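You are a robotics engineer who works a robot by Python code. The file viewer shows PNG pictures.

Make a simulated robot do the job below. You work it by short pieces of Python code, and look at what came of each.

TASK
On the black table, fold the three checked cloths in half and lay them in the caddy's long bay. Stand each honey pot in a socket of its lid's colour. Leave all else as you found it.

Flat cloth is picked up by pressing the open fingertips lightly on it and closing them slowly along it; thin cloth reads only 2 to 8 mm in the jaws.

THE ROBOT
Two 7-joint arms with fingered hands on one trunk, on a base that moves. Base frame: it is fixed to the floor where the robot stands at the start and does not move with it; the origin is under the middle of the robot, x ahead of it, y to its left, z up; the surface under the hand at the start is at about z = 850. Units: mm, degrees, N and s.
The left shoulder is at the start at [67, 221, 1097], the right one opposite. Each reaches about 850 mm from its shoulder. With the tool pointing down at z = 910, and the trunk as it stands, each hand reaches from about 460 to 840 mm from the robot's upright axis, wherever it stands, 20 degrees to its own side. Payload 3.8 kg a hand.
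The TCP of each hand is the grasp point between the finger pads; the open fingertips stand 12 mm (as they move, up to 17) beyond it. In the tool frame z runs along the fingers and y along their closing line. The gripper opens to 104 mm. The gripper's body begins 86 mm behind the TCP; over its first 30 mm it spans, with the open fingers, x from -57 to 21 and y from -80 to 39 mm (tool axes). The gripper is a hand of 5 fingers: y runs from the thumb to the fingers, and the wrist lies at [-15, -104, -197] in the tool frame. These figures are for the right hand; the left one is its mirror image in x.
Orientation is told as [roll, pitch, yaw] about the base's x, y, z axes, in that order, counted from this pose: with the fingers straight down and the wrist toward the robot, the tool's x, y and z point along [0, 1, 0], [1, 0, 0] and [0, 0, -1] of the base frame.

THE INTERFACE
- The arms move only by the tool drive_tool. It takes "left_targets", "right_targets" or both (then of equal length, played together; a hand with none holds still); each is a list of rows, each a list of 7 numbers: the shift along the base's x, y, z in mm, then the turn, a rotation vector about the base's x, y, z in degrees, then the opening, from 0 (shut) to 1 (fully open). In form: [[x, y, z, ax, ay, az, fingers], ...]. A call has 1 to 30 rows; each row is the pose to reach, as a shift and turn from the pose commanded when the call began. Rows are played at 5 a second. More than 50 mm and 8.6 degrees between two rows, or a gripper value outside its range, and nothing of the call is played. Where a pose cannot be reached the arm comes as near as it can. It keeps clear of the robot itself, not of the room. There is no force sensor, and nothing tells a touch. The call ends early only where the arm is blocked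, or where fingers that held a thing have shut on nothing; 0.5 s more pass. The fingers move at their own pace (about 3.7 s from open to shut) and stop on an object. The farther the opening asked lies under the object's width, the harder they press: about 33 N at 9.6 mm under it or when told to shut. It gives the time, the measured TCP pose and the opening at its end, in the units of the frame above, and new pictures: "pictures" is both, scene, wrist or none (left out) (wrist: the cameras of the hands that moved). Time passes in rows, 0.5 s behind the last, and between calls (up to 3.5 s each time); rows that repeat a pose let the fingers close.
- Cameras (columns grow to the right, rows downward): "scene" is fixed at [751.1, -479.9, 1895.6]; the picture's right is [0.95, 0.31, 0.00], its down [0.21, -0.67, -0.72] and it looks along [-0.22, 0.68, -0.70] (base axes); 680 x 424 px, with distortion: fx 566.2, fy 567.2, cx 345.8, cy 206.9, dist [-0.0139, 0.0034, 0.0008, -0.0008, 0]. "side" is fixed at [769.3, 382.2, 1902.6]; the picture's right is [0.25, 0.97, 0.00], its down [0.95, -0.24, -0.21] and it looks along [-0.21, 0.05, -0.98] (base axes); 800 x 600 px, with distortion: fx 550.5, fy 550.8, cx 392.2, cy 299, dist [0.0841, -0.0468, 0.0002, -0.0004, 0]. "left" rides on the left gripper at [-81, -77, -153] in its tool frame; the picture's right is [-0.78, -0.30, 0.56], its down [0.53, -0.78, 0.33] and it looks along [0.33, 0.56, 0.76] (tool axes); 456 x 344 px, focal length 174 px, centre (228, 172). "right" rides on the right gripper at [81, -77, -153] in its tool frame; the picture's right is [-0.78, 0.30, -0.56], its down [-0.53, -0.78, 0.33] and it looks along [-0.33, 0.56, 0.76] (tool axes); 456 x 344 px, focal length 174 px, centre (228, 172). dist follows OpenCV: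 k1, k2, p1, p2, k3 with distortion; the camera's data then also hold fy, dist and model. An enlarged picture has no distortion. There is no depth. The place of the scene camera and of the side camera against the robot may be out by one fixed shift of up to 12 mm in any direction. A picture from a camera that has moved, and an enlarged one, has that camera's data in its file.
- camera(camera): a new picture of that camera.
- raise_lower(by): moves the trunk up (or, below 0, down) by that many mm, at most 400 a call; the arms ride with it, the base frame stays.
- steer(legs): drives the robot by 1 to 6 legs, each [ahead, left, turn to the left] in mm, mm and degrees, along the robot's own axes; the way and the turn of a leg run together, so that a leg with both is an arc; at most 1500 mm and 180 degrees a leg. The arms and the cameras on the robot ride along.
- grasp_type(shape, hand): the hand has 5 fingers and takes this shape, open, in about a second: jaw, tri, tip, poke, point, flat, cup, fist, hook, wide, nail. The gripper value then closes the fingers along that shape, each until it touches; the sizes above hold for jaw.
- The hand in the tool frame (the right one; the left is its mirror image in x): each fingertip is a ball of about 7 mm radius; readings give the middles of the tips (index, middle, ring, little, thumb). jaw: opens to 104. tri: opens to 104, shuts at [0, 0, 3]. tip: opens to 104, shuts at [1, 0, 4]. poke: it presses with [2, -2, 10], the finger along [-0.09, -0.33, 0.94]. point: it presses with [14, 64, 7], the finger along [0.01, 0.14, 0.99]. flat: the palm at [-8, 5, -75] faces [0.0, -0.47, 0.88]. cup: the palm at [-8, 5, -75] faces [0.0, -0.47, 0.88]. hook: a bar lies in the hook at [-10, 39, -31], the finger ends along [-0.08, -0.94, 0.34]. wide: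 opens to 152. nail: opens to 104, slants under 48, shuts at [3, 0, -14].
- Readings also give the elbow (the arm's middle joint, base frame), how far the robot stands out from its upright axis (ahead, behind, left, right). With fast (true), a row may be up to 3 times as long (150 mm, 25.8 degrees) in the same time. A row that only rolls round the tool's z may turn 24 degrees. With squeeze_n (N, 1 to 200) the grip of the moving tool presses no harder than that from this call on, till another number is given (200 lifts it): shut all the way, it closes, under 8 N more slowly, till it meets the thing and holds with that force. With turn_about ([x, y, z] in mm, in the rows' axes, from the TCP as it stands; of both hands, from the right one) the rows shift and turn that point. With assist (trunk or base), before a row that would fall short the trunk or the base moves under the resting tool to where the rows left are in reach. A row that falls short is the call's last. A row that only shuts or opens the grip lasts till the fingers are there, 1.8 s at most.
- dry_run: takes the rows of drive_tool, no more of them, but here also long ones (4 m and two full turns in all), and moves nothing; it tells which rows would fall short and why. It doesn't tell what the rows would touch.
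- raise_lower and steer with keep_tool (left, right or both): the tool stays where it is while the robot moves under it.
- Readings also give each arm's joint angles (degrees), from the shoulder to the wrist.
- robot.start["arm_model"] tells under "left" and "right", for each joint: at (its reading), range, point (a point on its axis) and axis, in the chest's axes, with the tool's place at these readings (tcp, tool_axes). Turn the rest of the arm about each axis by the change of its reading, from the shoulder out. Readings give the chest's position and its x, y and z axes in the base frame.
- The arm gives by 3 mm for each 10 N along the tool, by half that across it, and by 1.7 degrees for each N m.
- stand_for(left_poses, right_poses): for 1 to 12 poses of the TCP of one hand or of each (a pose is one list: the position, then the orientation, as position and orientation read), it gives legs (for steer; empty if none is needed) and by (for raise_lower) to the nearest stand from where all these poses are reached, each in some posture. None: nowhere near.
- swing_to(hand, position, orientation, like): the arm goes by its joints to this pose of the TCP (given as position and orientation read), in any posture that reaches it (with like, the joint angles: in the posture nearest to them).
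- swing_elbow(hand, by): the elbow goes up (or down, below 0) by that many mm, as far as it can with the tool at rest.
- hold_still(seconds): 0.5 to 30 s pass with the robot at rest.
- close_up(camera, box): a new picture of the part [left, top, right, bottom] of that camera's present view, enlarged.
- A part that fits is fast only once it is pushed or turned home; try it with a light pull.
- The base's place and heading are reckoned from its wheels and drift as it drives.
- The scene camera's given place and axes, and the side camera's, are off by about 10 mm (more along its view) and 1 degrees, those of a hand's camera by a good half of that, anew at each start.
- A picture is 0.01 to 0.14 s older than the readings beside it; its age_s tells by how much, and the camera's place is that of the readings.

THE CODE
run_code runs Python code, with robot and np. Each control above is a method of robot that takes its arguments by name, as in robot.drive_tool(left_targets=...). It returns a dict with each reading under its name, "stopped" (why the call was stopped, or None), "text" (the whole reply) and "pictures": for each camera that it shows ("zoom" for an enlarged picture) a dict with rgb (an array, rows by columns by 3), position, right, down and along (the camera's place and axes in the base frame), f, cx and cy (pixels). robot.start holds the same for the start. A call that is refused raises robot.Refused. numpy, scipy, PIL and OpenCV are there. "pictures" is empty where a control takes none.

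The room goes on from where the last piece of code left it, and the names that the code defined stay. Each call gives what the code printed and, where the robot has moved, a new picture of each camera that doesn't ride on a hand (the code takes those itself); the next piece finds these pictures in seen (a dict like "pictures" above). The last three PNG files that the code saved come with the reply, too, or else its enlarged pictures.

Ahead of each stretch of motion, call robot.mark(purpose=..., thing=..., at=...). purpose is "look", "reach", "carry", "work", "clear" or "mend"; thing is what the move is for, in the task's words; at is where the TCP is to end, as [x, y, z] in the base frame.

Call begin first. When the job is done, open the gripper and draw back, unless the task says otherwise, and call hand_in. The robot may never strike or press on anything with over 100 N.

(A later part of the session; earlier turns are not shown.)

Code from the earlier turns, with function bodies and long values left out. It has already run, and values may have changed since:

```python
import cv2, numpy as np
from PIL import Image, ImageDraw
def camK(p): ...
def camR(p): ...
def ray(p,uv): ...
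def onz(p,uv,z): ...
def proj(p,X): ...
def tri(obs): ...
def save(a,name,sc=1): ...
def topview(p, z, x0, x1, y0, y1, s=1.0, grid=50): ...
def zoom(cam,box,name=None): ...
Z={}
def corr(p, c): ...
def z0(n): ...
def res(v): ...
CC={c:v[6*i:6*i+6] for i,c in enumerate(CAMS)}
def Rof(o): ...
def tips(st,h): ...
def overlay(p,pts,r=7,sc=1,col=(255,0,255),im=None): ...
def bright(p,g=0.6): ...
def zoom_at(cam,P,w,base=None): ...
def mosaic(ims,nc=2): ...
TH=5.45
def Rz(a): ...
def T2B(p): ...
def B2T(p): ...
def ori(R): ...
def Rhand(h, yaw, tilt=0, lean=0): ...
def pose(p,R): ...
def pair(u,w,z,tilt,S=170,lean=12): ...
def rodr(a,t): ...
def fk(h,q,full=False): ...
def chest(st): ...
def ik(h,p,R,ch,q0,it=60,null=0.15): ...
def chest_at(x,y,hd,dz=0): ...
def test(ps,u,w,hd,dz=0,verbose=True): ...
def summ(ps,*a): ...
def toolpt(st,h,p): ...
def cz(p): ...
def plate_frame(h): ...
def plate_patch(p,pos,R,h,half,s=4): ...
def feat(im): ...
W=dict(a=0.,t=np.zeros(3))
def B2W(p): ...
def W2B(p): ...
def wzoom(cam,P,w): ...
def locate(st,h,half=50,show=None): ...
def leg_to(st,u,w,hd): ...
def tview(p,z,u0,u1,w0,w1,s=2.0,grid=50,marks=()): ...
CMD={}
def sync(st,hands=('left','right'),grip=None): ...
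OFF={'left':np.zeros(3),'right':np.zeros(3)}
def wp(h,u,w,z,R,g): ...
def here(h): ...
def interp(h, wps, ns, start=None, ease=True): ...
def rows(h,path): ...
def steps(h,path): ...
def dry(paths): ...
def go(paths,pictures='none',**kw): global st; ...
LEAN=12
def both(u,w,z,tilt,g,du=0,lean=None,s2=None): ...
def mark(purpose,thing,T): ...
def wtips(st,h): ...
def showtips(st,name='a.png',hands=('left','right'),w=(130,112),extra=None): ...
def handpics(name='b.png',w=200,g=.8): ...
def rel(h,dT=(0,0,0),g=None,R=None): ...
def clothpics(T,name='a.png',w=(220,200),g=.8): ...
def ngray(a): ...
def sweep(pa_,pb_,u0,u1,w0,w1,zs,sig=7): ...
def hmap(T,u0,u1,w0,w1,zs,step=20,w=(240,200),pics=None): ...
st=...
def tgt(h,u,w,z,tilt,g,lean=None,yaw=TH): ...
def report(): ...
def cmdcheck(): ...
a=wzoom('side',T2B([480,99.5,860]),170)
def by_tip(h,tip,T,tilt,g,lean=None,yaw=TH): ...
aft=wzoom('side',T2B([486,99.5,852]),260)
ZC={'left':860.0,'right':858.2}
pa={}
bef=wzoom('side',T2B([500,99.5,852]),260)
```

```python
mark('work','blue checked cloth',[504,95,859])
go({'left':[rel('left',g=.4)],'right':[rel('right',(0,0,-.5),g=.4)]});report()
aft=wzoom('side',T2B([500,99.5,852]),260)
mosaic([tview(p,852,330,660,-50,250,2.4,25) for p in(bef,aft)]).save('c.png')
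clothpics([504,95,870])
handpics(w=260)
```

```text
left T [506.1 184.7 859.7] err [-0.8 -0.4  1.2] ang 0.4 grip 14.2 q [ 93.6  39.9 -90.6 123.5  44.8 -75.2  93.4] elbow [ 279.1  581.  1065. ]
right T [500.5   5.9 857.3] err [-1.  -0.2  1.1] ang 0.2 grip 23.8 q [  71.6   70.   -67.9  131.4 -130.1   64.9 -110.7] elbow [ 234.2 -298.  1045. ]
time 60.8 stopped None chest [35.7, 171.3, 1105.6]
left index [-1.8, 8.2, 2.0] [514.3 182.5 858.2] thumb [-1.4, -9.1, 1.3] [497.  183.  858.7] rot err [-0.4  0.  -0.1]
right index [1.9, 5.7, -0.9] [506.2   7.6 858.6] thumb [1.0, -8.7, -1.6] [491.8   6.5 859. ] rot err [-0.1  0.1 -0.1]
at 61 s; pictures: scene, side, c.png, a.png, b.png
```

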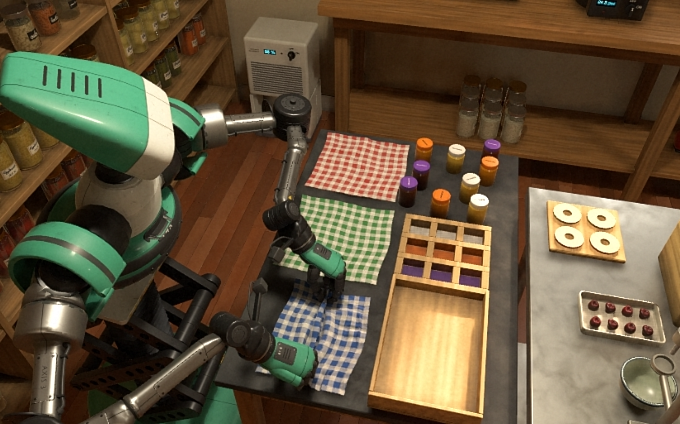

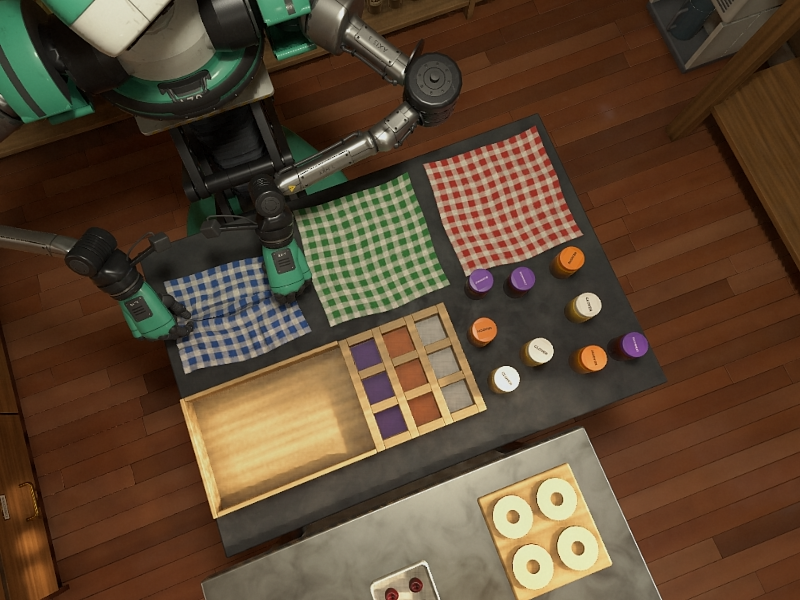

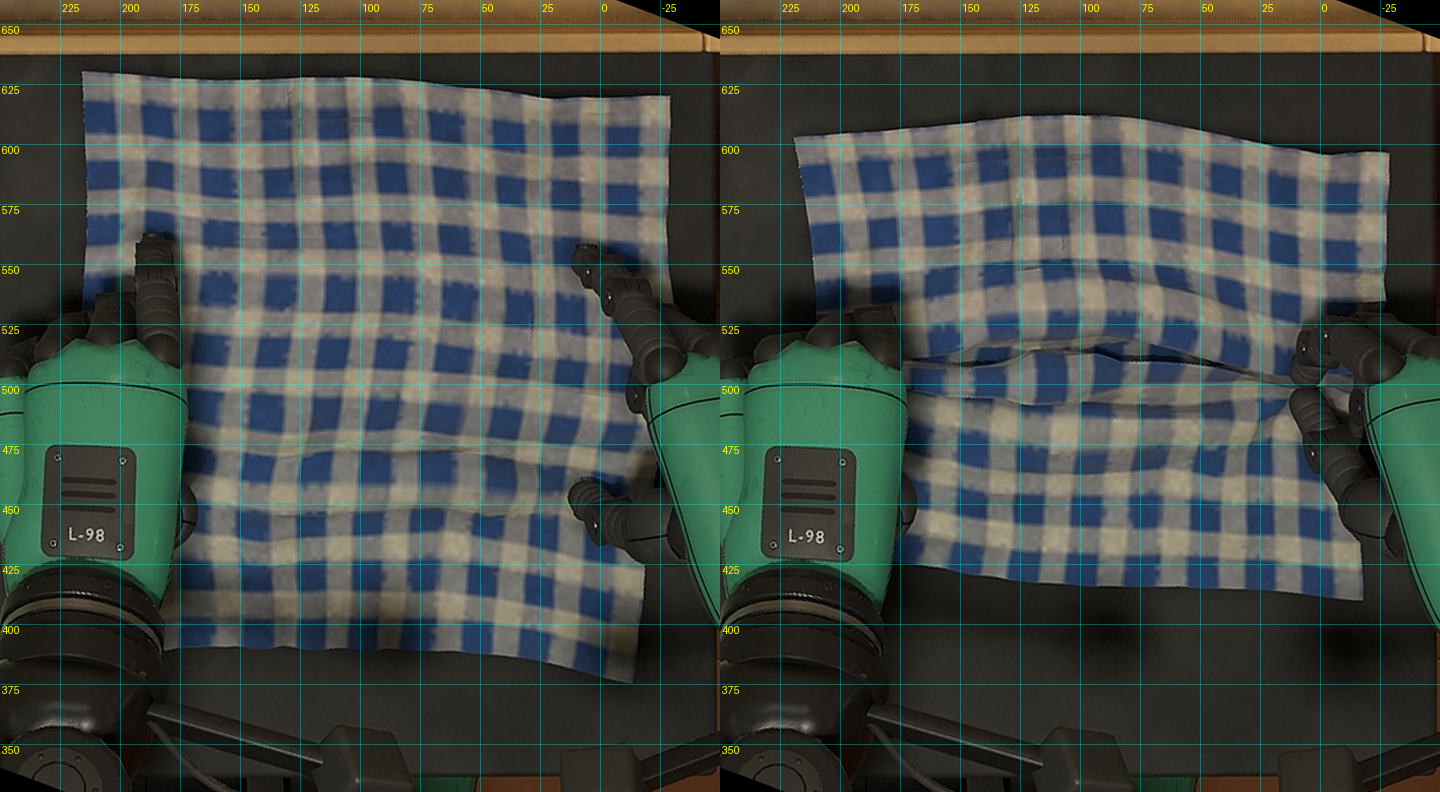

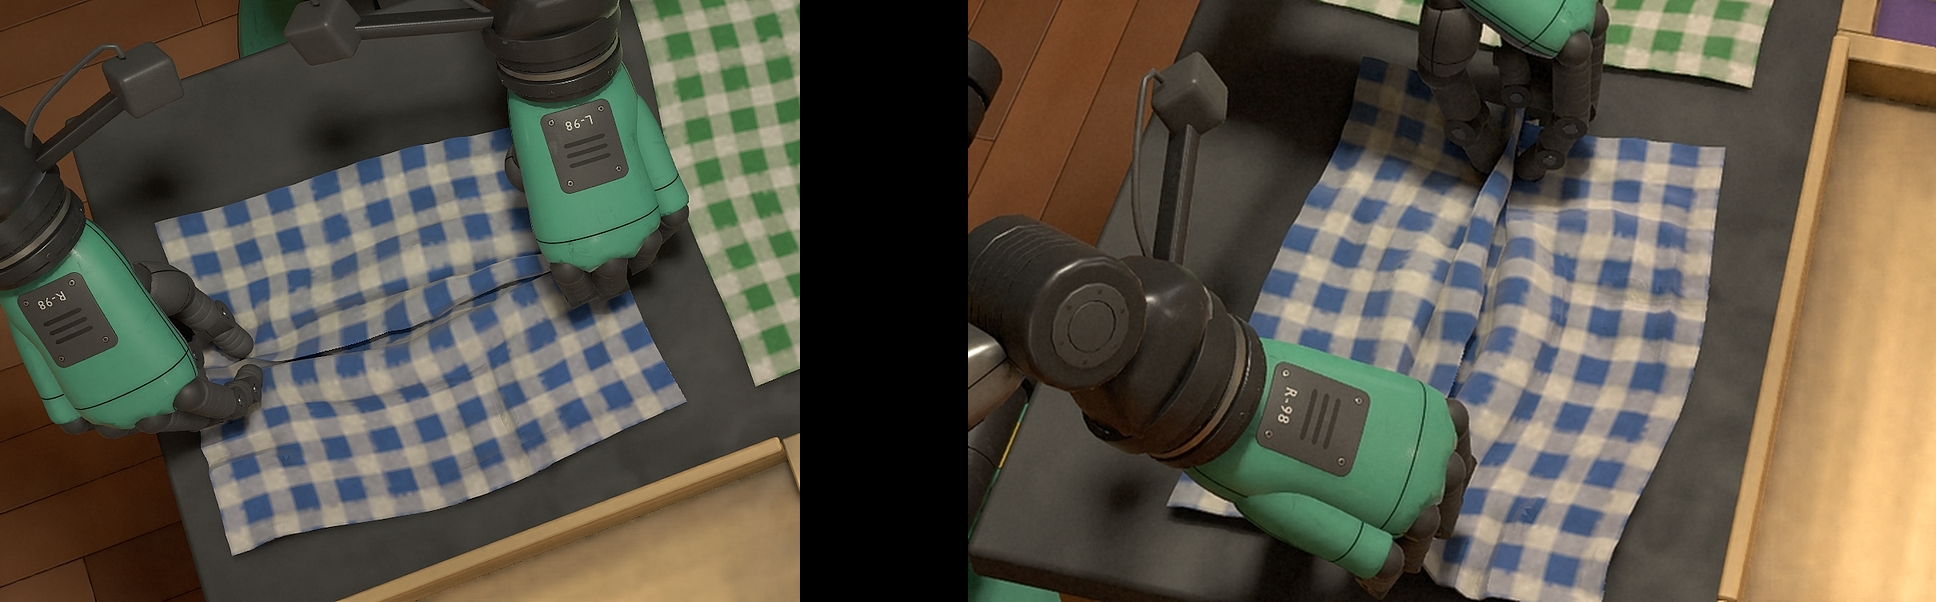

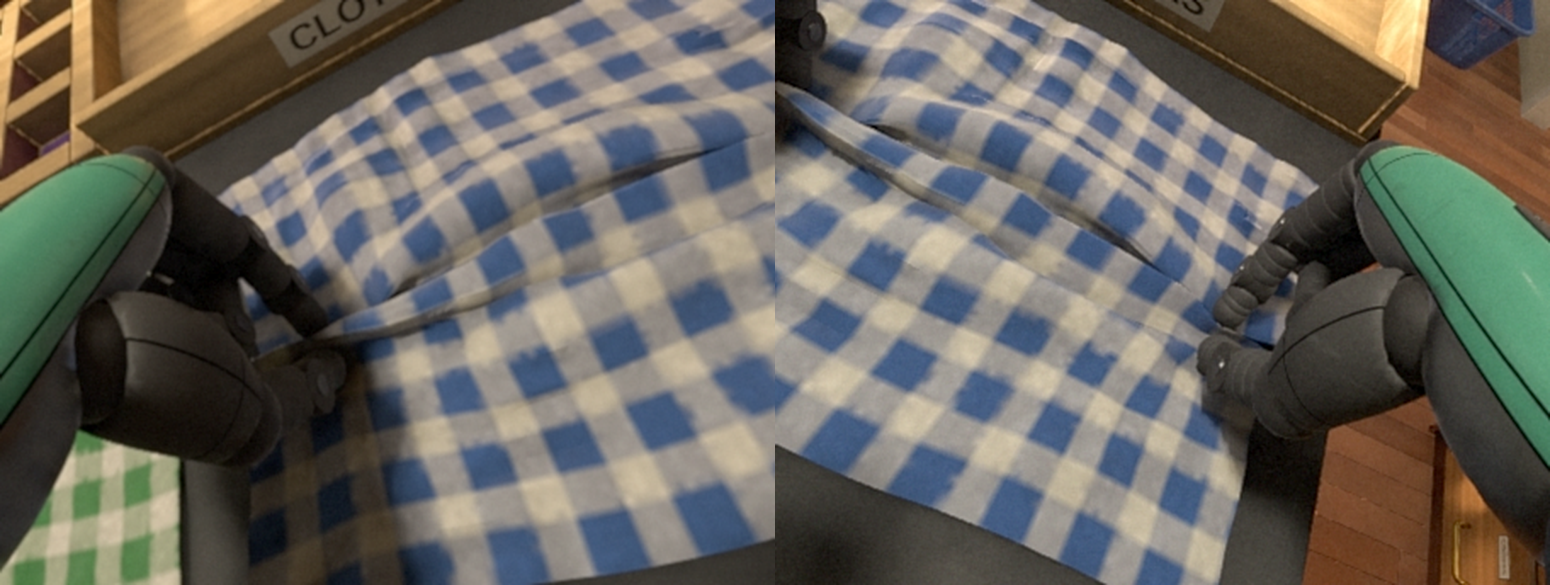

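```python
go({h:[rel(h,g=0.)]+interp(h,[rel(h,(0,1 if h=='left' else -1,35),g=0.)],[5],start=rel(h,g=0.)) for h in('left','right')});report()
clothpics([504,95,880])
handpics(w=260)
```

```text
left T [506.1 185.7 893.5] err [-0.8 -0.4  0. ] ang 0.3 grip 7.2 q [ 96.2  40.2 -87.  124.2  49.9 -78.1  91.4] elbow [ 280.2  582.  1077.8]
right T [500.8   4.8 891. ] err [-0.7 -0.3 -0.2] ang 0.3 grip 4.0 q [  75.    70.1  -64.8  132.2 -124.6   68.7 -112.4] elbow [ 237.  -299.2 1054. ]
time 63.3 stopped None chest [36.3, 171.1, 1105.6]
left index [-2.2, 6.6, 1.9] [512.7 183.1 892.1] thumb [-1.2, -7.4, 1.4] [498.7 184.2 892.3] rot err [-0.3  0.  -0.1]
right index [5.3, 5.2, 3.1] [506.   10.6 889.1] thumb [2.4, -8.0, 2.4] [492.8   7.6 889.1] rot err [-0.2  0.1 -0.2]
at 63 s; pictures: scene, side, a.png, b.png
```

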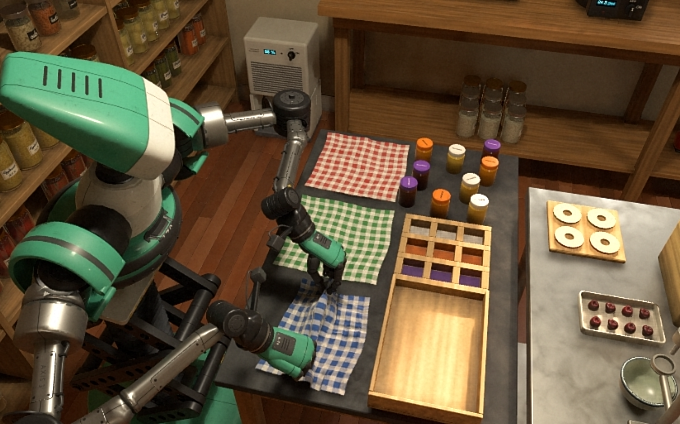

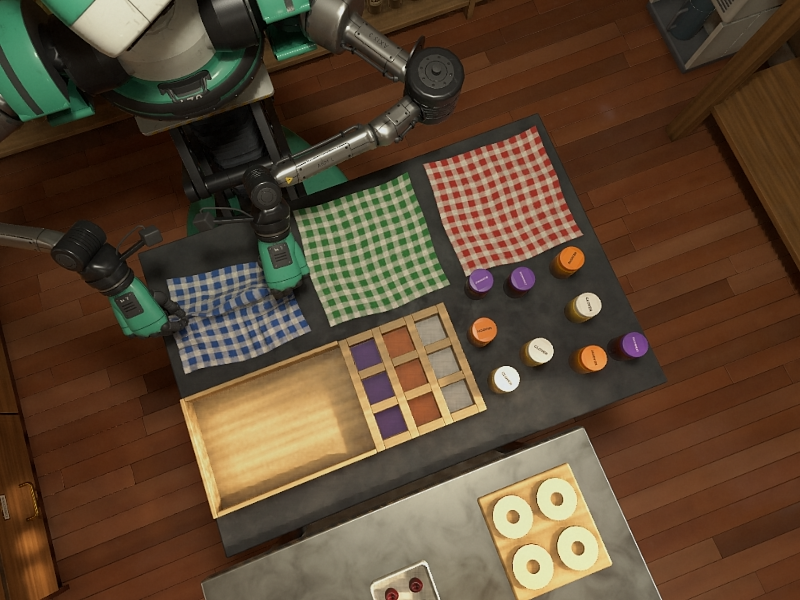

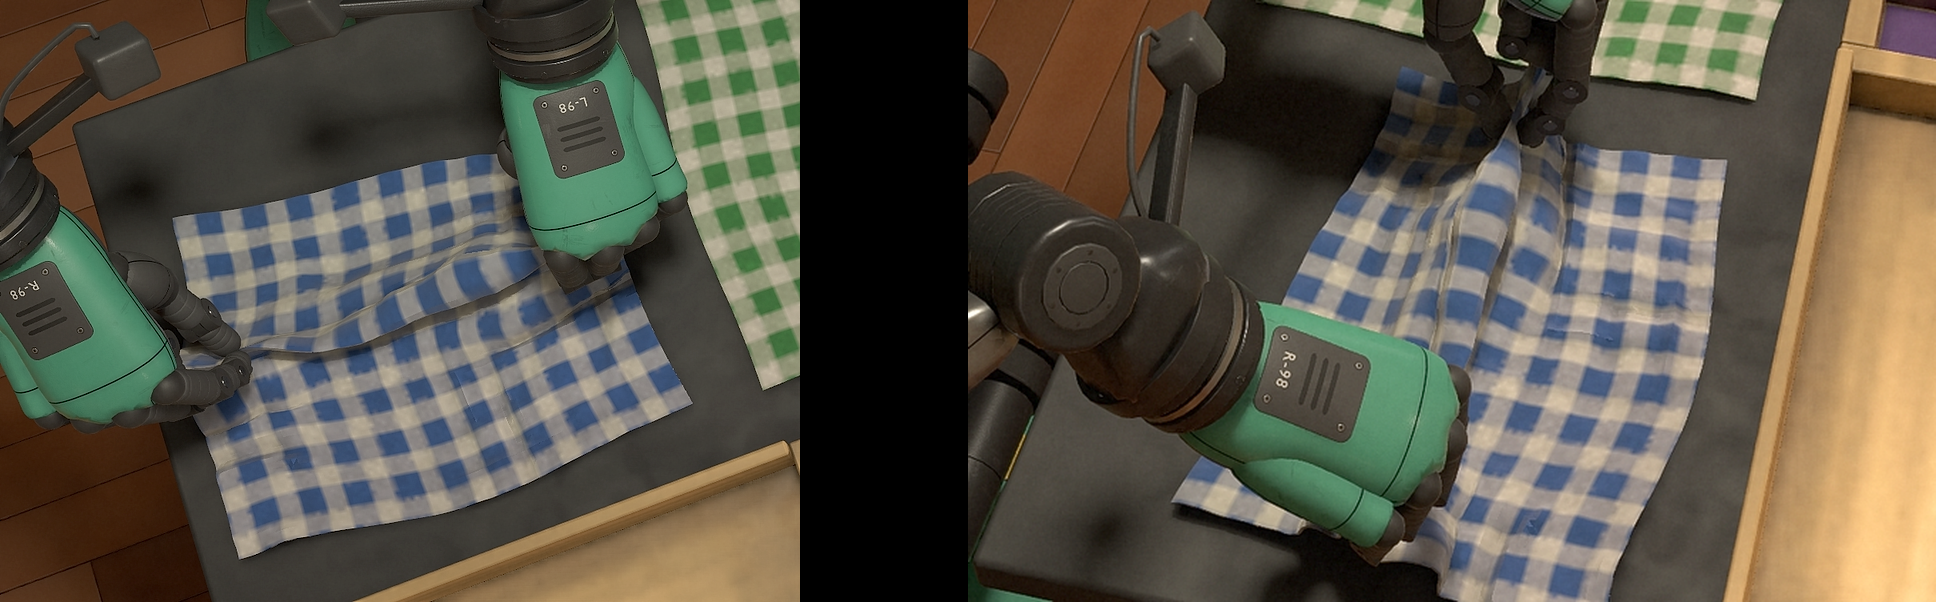

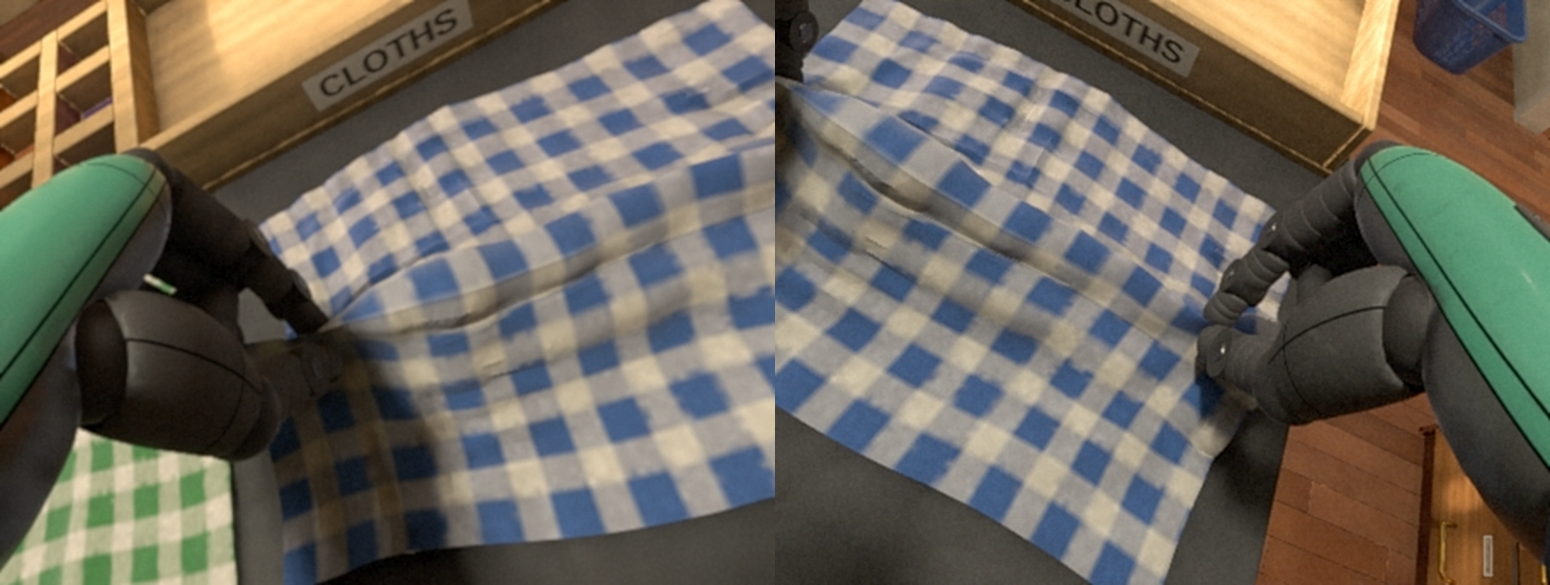

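```python
mark('work','blue checked cloth',[530,100,1045])
pa={'left':interp('left',[tgt('left',507,188,960,0,0),tgt('left',525,194,1045,0,0)],[5,6]),
    'right':interp('right',[tgt('right',505,4,957,0,0),tgt('right',525,8,1043,0,0)],[5,6])}
go(pa);report()
clothpics([525,100,980],w=(260,220))
handpics(w=330)
```

```text
left T [ 524.3  193.4 1045.9] err [-0.6 -0.7  0.9] ang 0.1 grip 7.2 q [109.8  37.4 -74.4 114.9  70.9 -87.7  80.5] elbow [ 284.1  572.  1143.9]
right T [ 524.9    7.6 1043.3] err [-0.1 -0.4  0.3] ang 0.2 grip 4.0 q [  93.2   60.5  -56.   120.8 -105.8   86.4 -119.6] elbow [ 283.1 -270.9 1092. ]
time 65.9 stopped None chest [36.0, 171.0, 1106.8]
left index [-2.2, 6.6, 1.9] [ 530.9  190.8 1044.5] thumb [-1.2, -7.4, 1.4] [ 516.9  191.9 1044.8] rot err [ 0.   0.1 -0. ]
right index [5.3, 5.2, 3.1] [ 530.1   13.4 1041.4] thumb [2.4, -8.0, 2.4] [ 516.9   10.5 1041.5] rot err [ 0.2 -0.  -0.1]
at 67 s; pictures: scene, side, a.png, b.png
```

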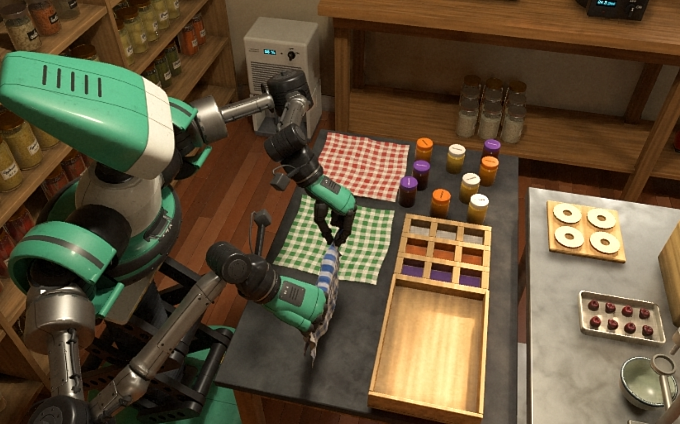

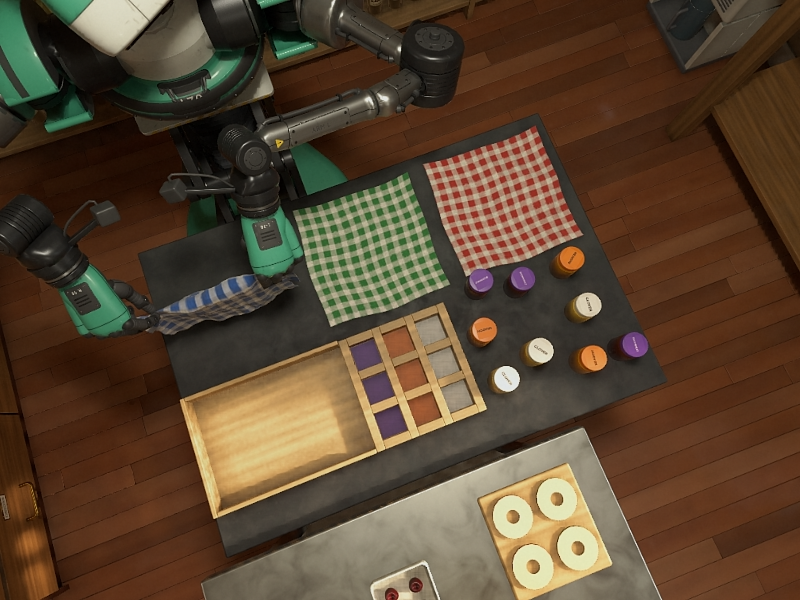

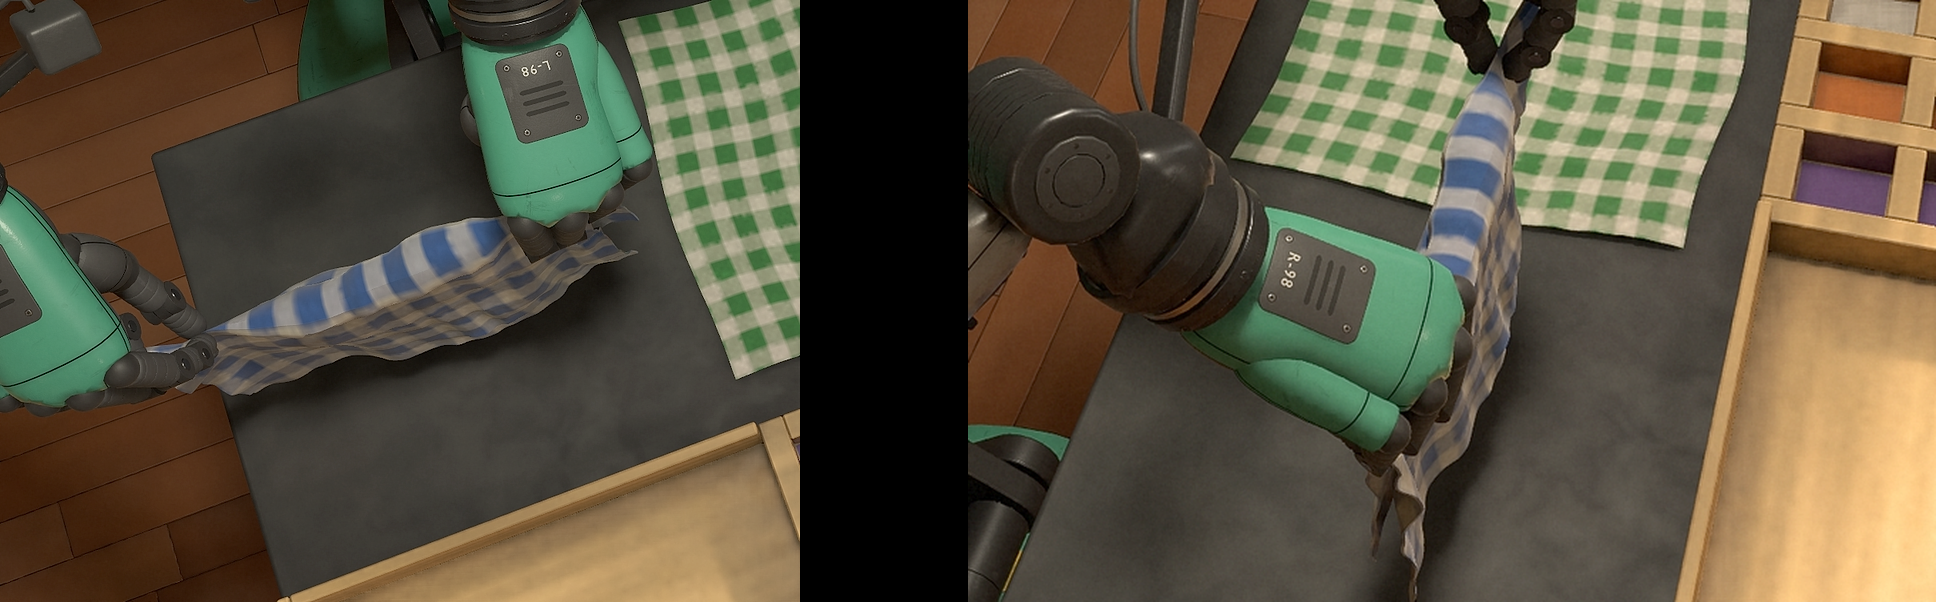

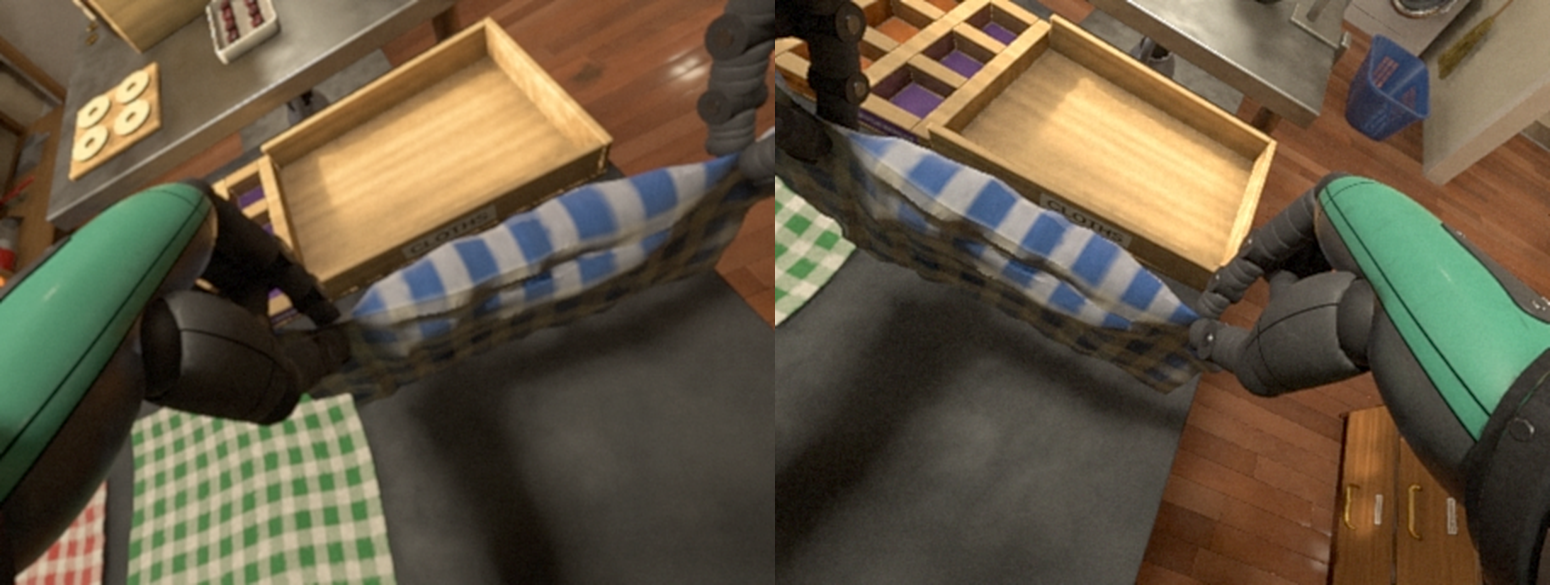

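```python
hA=wzoom('side',T2B([525,100,960]),200);hB=wzoom('scene',T2B([525,20,950]),130)
mosaic([Image.fromarray(bright(hA,.6)['rgb']),Image.fromarray(bright(hB,.6)['rgb'])]).save('a.png')
def handcam(st,h,box=None):
    p=zoom(h,box) if box else robot.camera(camera=h)['pictures'][h]
    q=corr(p,CC[h]*np.r_[0,0,0,1,1,1]);q['position']=B2W(q['position'])+T2B(OFF[h])
    for k in('right','down','along'): q[k]=Rz(W['a'])@q[k]
    return q
# the vertical plane of the hanging cloth, seen from the side camera and the hand cameras
def vview(p,u,w0,w1,z0,z1,s=2.5,grid=25):
    zs=np.arange(z1,z0,-1/s);ws=np.arange(w1,w0,-1/s);Wm,Zm=np.meshgrid(ws,zs)
    q=proj(p,T2B(np.c_[np.full(Zm.size,u),Wm.ravel(),Zm.ravel()])).reshape(Zm.shape+(2,)).astype(np.float32)
    im=Image.fromarray(cv2.remap(p['rgb'],q[...,0],q[...,1],cv2.INTER_CUBIC));d=ImageDraw.Draw(im,'RGBA')
    for x in range(int(np.ceil(z0/grid)*grid),int(z1),grid):
        d.line([(0,(z1-x)*s),(im.width,(z1-x)*s)],fill=(0,255,255,80));d.text((2,(z1-x)*s),str(x),fill=(255,255,0,255))
    for y in range(int(np.ceil(w0/grid)*grid),int(w1),grid):
        d.line([((w1-y)*s,0),((w1-y)*s,im.height)],fill=(0,255,255,80));d.text(((w1-y)*s+2,2),str(y),fill=(255,255,0,255))
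    return im
hL=handcam(st,'left',[190,120,420,290]);hR=handcam(st,'right',[36,110,266,280])
mosaic([vview(bright(p,.6),u,-50,250,870,1070) for p,u in((hA,530),(hL,518),(hR,518))],3).save('b.png')
```

```text
at 68 s; pictures: a.png
```

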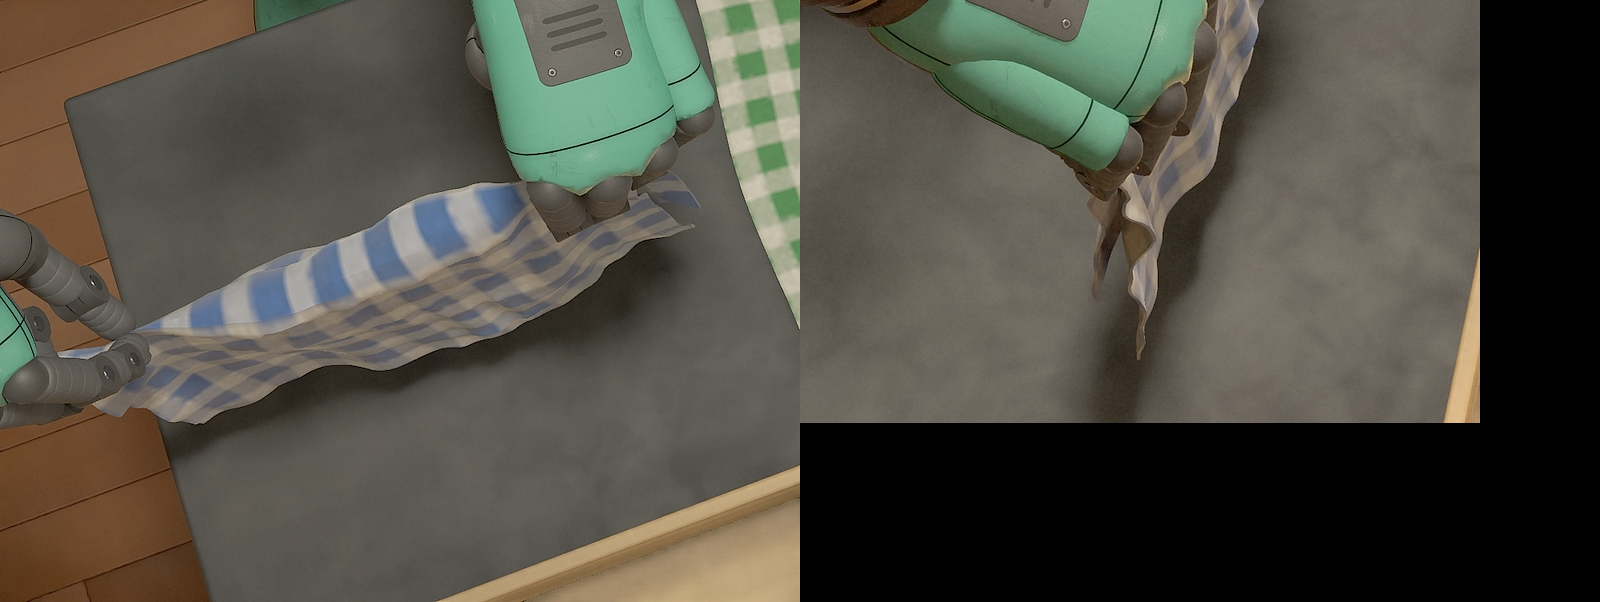

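```python
P,e=tri([(hA,(196,423)),(hB,(339,360))]);print('far half, right corner',B2T(P),e)
def onw(p,uv,w):
    v=B2T(ray(p,uv)[0]);o=B2T(p['position']);return o+v*(w-o[1])/v[1]
print('near half right corner',onw(hB,(296,298),-20),onw(hB,(296,298),-10))
print('left corners',onw(hA,(694,228),222),onw(hA,(701,209),222))
mosaic([vview(bright(p,.6),u,-50,250,870,1070,1.8) for p,u in((hA,530),(hL,518),(hR,518))],3).save('d.png')
```

```text
far half, right corner [531.6 -13.5 906.7] [0.3, 0.3]
near half right corner [519.5 -20.  955. ] [515.9 -10.  937.7]
left corners [500.9 222.  823.2] [465.4 222.  728.6]
at 68 s; pictures: d.png
```

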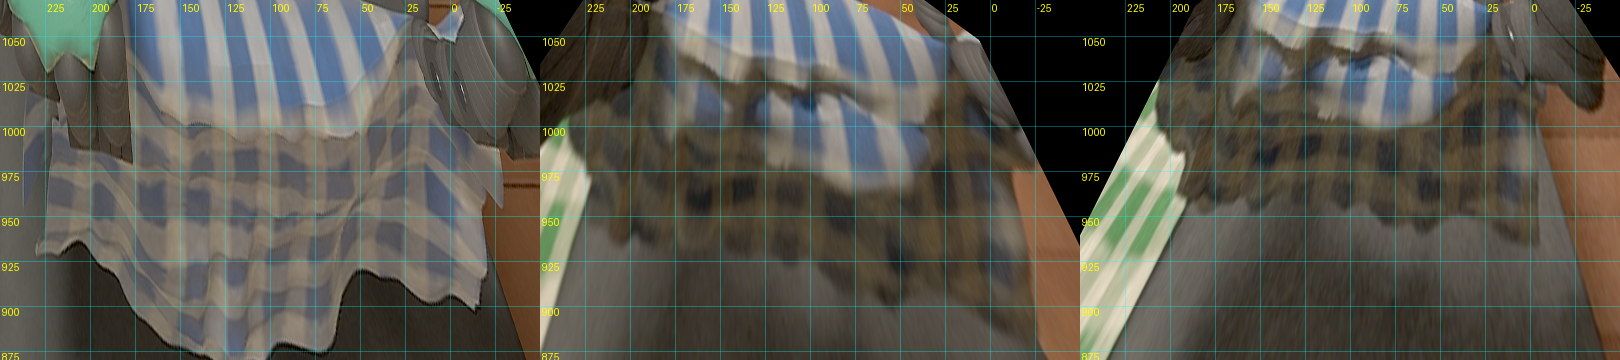

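```python
bA=wzoom('side',T2B([750,115,860]),230);bB=wzoom('scene',T2B([750,115,860]),230)
rA=corr(Z['rA'],CC['right'])
print(B2T(tri([(cz(Z['sideC']),(155,489)),(rA,(637/2,375/2))])[0]))
print(B2T(tri([(cz(Z['scC']),(458,192)),(rA,(329/2,166/2))])[0]))
H,C=sweep(bA,bB,670,840,10,240,np.arange(848,872,.5),sig=14);print('floor',np.median(H[C>.7]),(C>.7).mean())
mosaic([tview(p,857,620,880,-60,290,2.2,25) for p in(bA,bB)]).save('a.png')
```

```text
[850.2 -28.5 858.2]
[851.5 260.1 854.5]
floor 853.5 1.0
at 68 s; pictures: a.png
```

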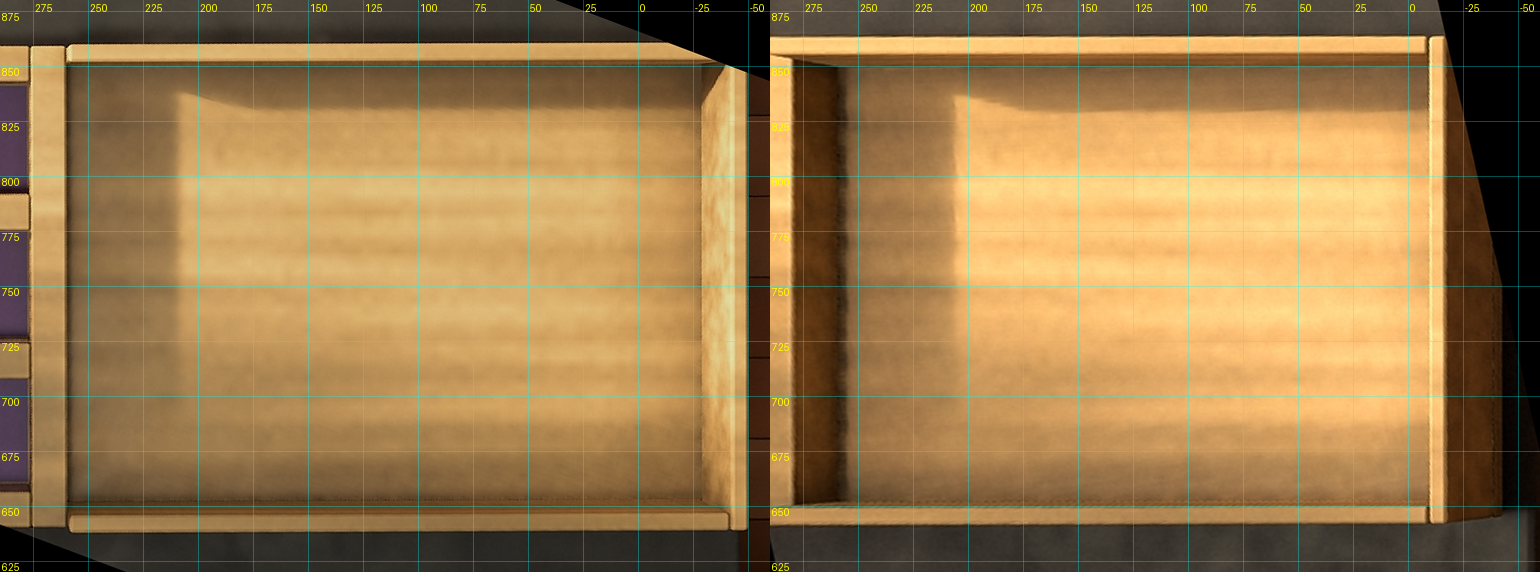

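```python
OFF['left'][2]+=1.0;OFF['right'][2]+=3.2
def two(u,w,z,tilt,g,s2=93,ll=LEAN,lr=LEAN,du=0,dz=0):
    return {'left':tgt('left',u+du,w+s2,z+dz,tilt,g,ll),'right':tgt('right',u-du,w-s2,z-dz,tilt,g,lr)}
def path2(ws,ns,**k):
    pa={h:interp(h,[w[h] for w in ws],ns,**k) for h in('left','right')};print({h:steps(h,pa[h]) for h in pa});return pa
K=dict(ll=17,lr=5)
ws=[two(675,115,1050,4,0,ll=15,lr=8),two(692,116,994,7,0,**K),two(707,116,985,8,0,**K),two(711,116,966,9,0,**K),two(735,116,949,11,0,**K),two(782,116,903,14,0,**K),two(806,116,877,15,0,**K)]
pa=path2(ws,[7,5,2,2,3,5,4])
r=robot.dry_run(**{h+'_targets':rows(h,p) for h,p in pa.items()});print(r['text'][:300])
if r['text'].startswith('every row'):
    mark('carry','blue checked cloth',[806,116,877])
    go(pa);report()
    for h in('left','right'): print(h,locate(st,h))
    clothpics([750,116,870],w=(240,220))
    handpics(w=330)
```

```text
{'left': (np.float64(30.7), np.float64(0.9)), 'right': (np.float64(30.7), np.float64(1.1))}
every row is in reach
left fingertips at the last pose, as now bent (base frame): [[787.0, 270.0, 881.0], [761.0, 295.0, 932.0], [757.0, 313.0, 933.0], [754.0, 326.0, 934.0], [773.0, 270.0, 878.0]]
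right fingertips at the last pose, as now bent (base frame): [[808.0, 102.0, 876.0], [787.0, 81.0, 933
left T [805.3 206.9 877.1] err [-0.5 -2.2  0.1] ang 0.4 grip 7.0 q [ 90.8  17.  -82.3  55.   51.7 -38.4  55.1] elbow [ 332.   477.9 1049. ]
right T [805.5  25.2 877.5] err [-0.7  2.2  0.5] ang 0.2 grip 0.8 q [  86.2   25.3  -72.    58.6 -135.6   46.5 -137.5] elbow [ 373.1 -119.2 1034.9]
time 73.6 stopped None chest [36.5, 171.2, 1105.5]
left index [-1.9, 6.4, 2.2] [811.9 204.4 877.3] thumb [-1.2, -7.4, 1.4] [798.4 205.3 874.2] rot err [-0.4  0.  -0.2]
right index [2.2, 7.1, 4.4] [813.5  27.8 875.3] thumb [-1.8, -4.3, 0.8] [801.6  23.5 875.5] rot err [ 0.1 -0.1  0.2]
left (array([-0.7, 15.7, -6.8]), [0.4, 0.4], [0.95, 0.47])
right (array([-1.9, -0.5, -4. ]), [0.3, 0.3], [0.98, 0.94])
at 74 s; pictures: scene, side, a.png, b.png
```

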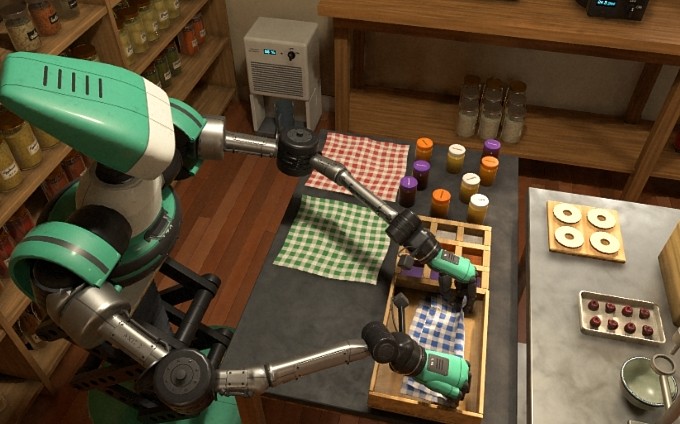

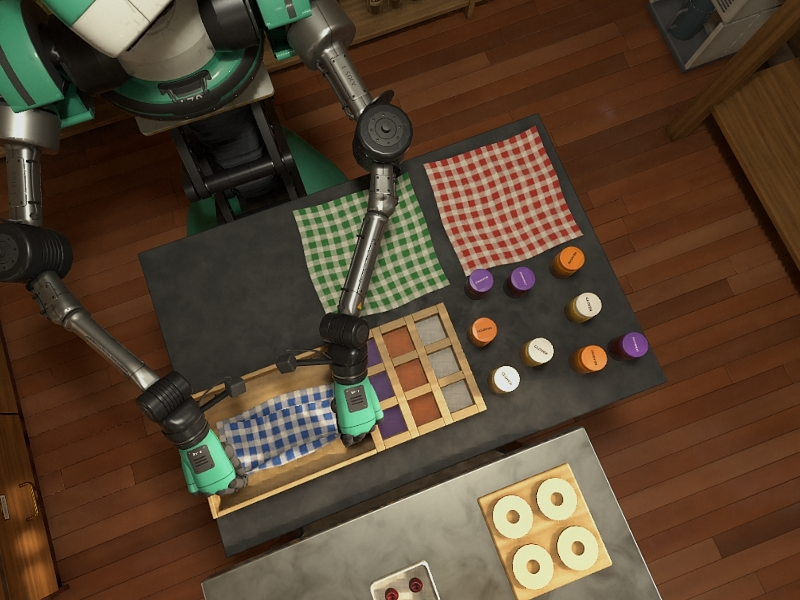

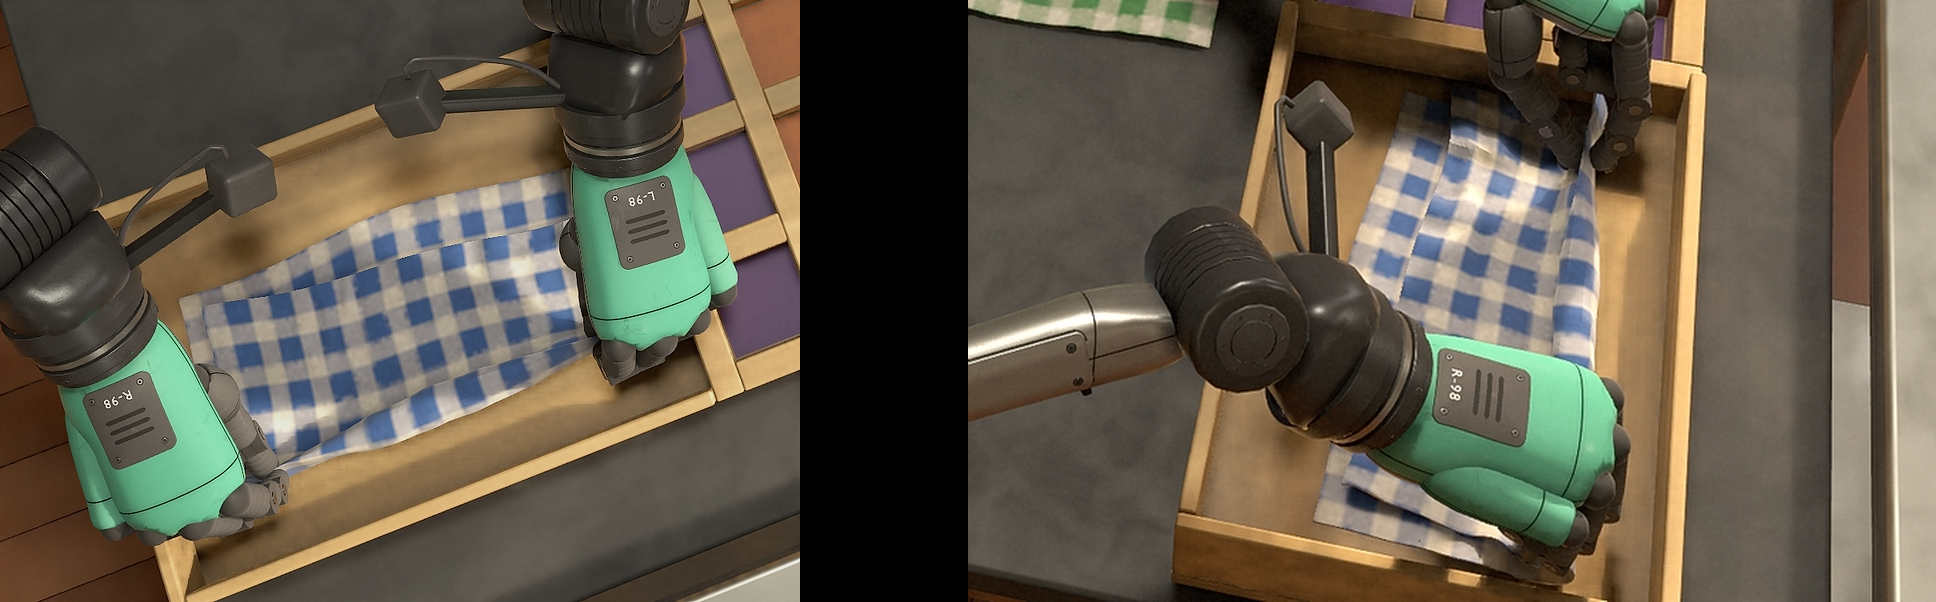

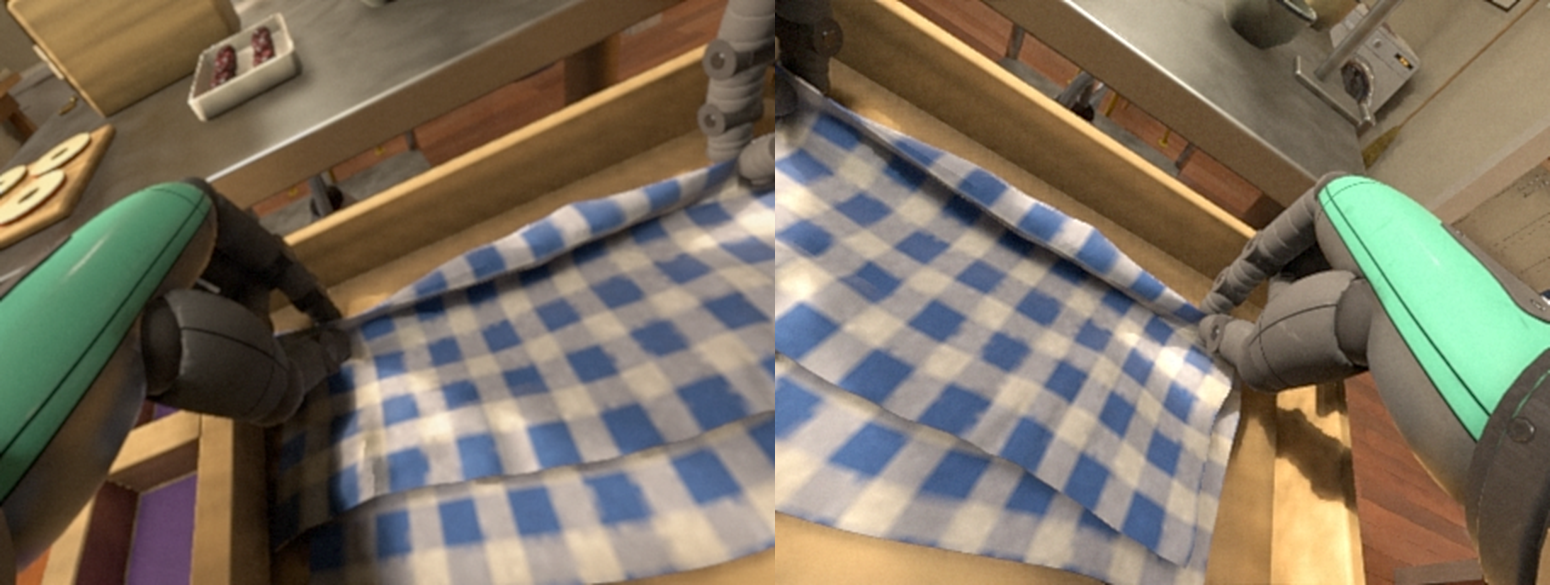

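```python
mark('clear','blue checked cloth',[806,116,877])
pa={'left':interp('left',[rel('left',(0,-3,0),g=0.15),rel('left',(-2,-3,0),g=0.33)],[2,3],ease=False),
    'right':interp('right',[rel('right',(0,3,0),g=0.15),rel('right',(-2,3,0),g=0.33)],[2,3],ease=False)}
go(pa);report()
a,b=clothpics([750,116,870],w=(240,220))
tview(a,858,620,880,-60,290,2.4,25).save('c.png')
handpics(w=330)
```

```text
left T [803.7 205.9 877.7] err [-0.3 -0.1  0.7] ang 0.4 grip 31.6 q [ 90.7  17.2 -82.3  55.7  51.  -38.8  56. ] elbow [ 332.   478.9 1049.1]
right T [803.9  25.2 877.2] err [ 0.  -0.8  0.2] ang 0.2 grip 36.2 q [  86.1   25.5  -72.1   59.3 -136.    46.9 -136.7] elbow [ 371.9 -120.  1034.3]
time 75.8 stopped None chest [36.3, 171.2, 1105.5]
left index [-1.1, 23.8, 4.7] [827.8 203.5 879.8] thumb [0.8, -24.8, 4.1] [780.8 205.4 867.3] rot err [-0.4 -0.   0. ]
right index [0.6, 23.4, 3.7] [827.5  26.  879.7] thumb [0.5, -24.3, 3.3] [781.3  26.  867.8] rot err [ 0.1 -0.  -0.1]
at 76 s; pictures: scene, side, a.png, c.png, b.png
```

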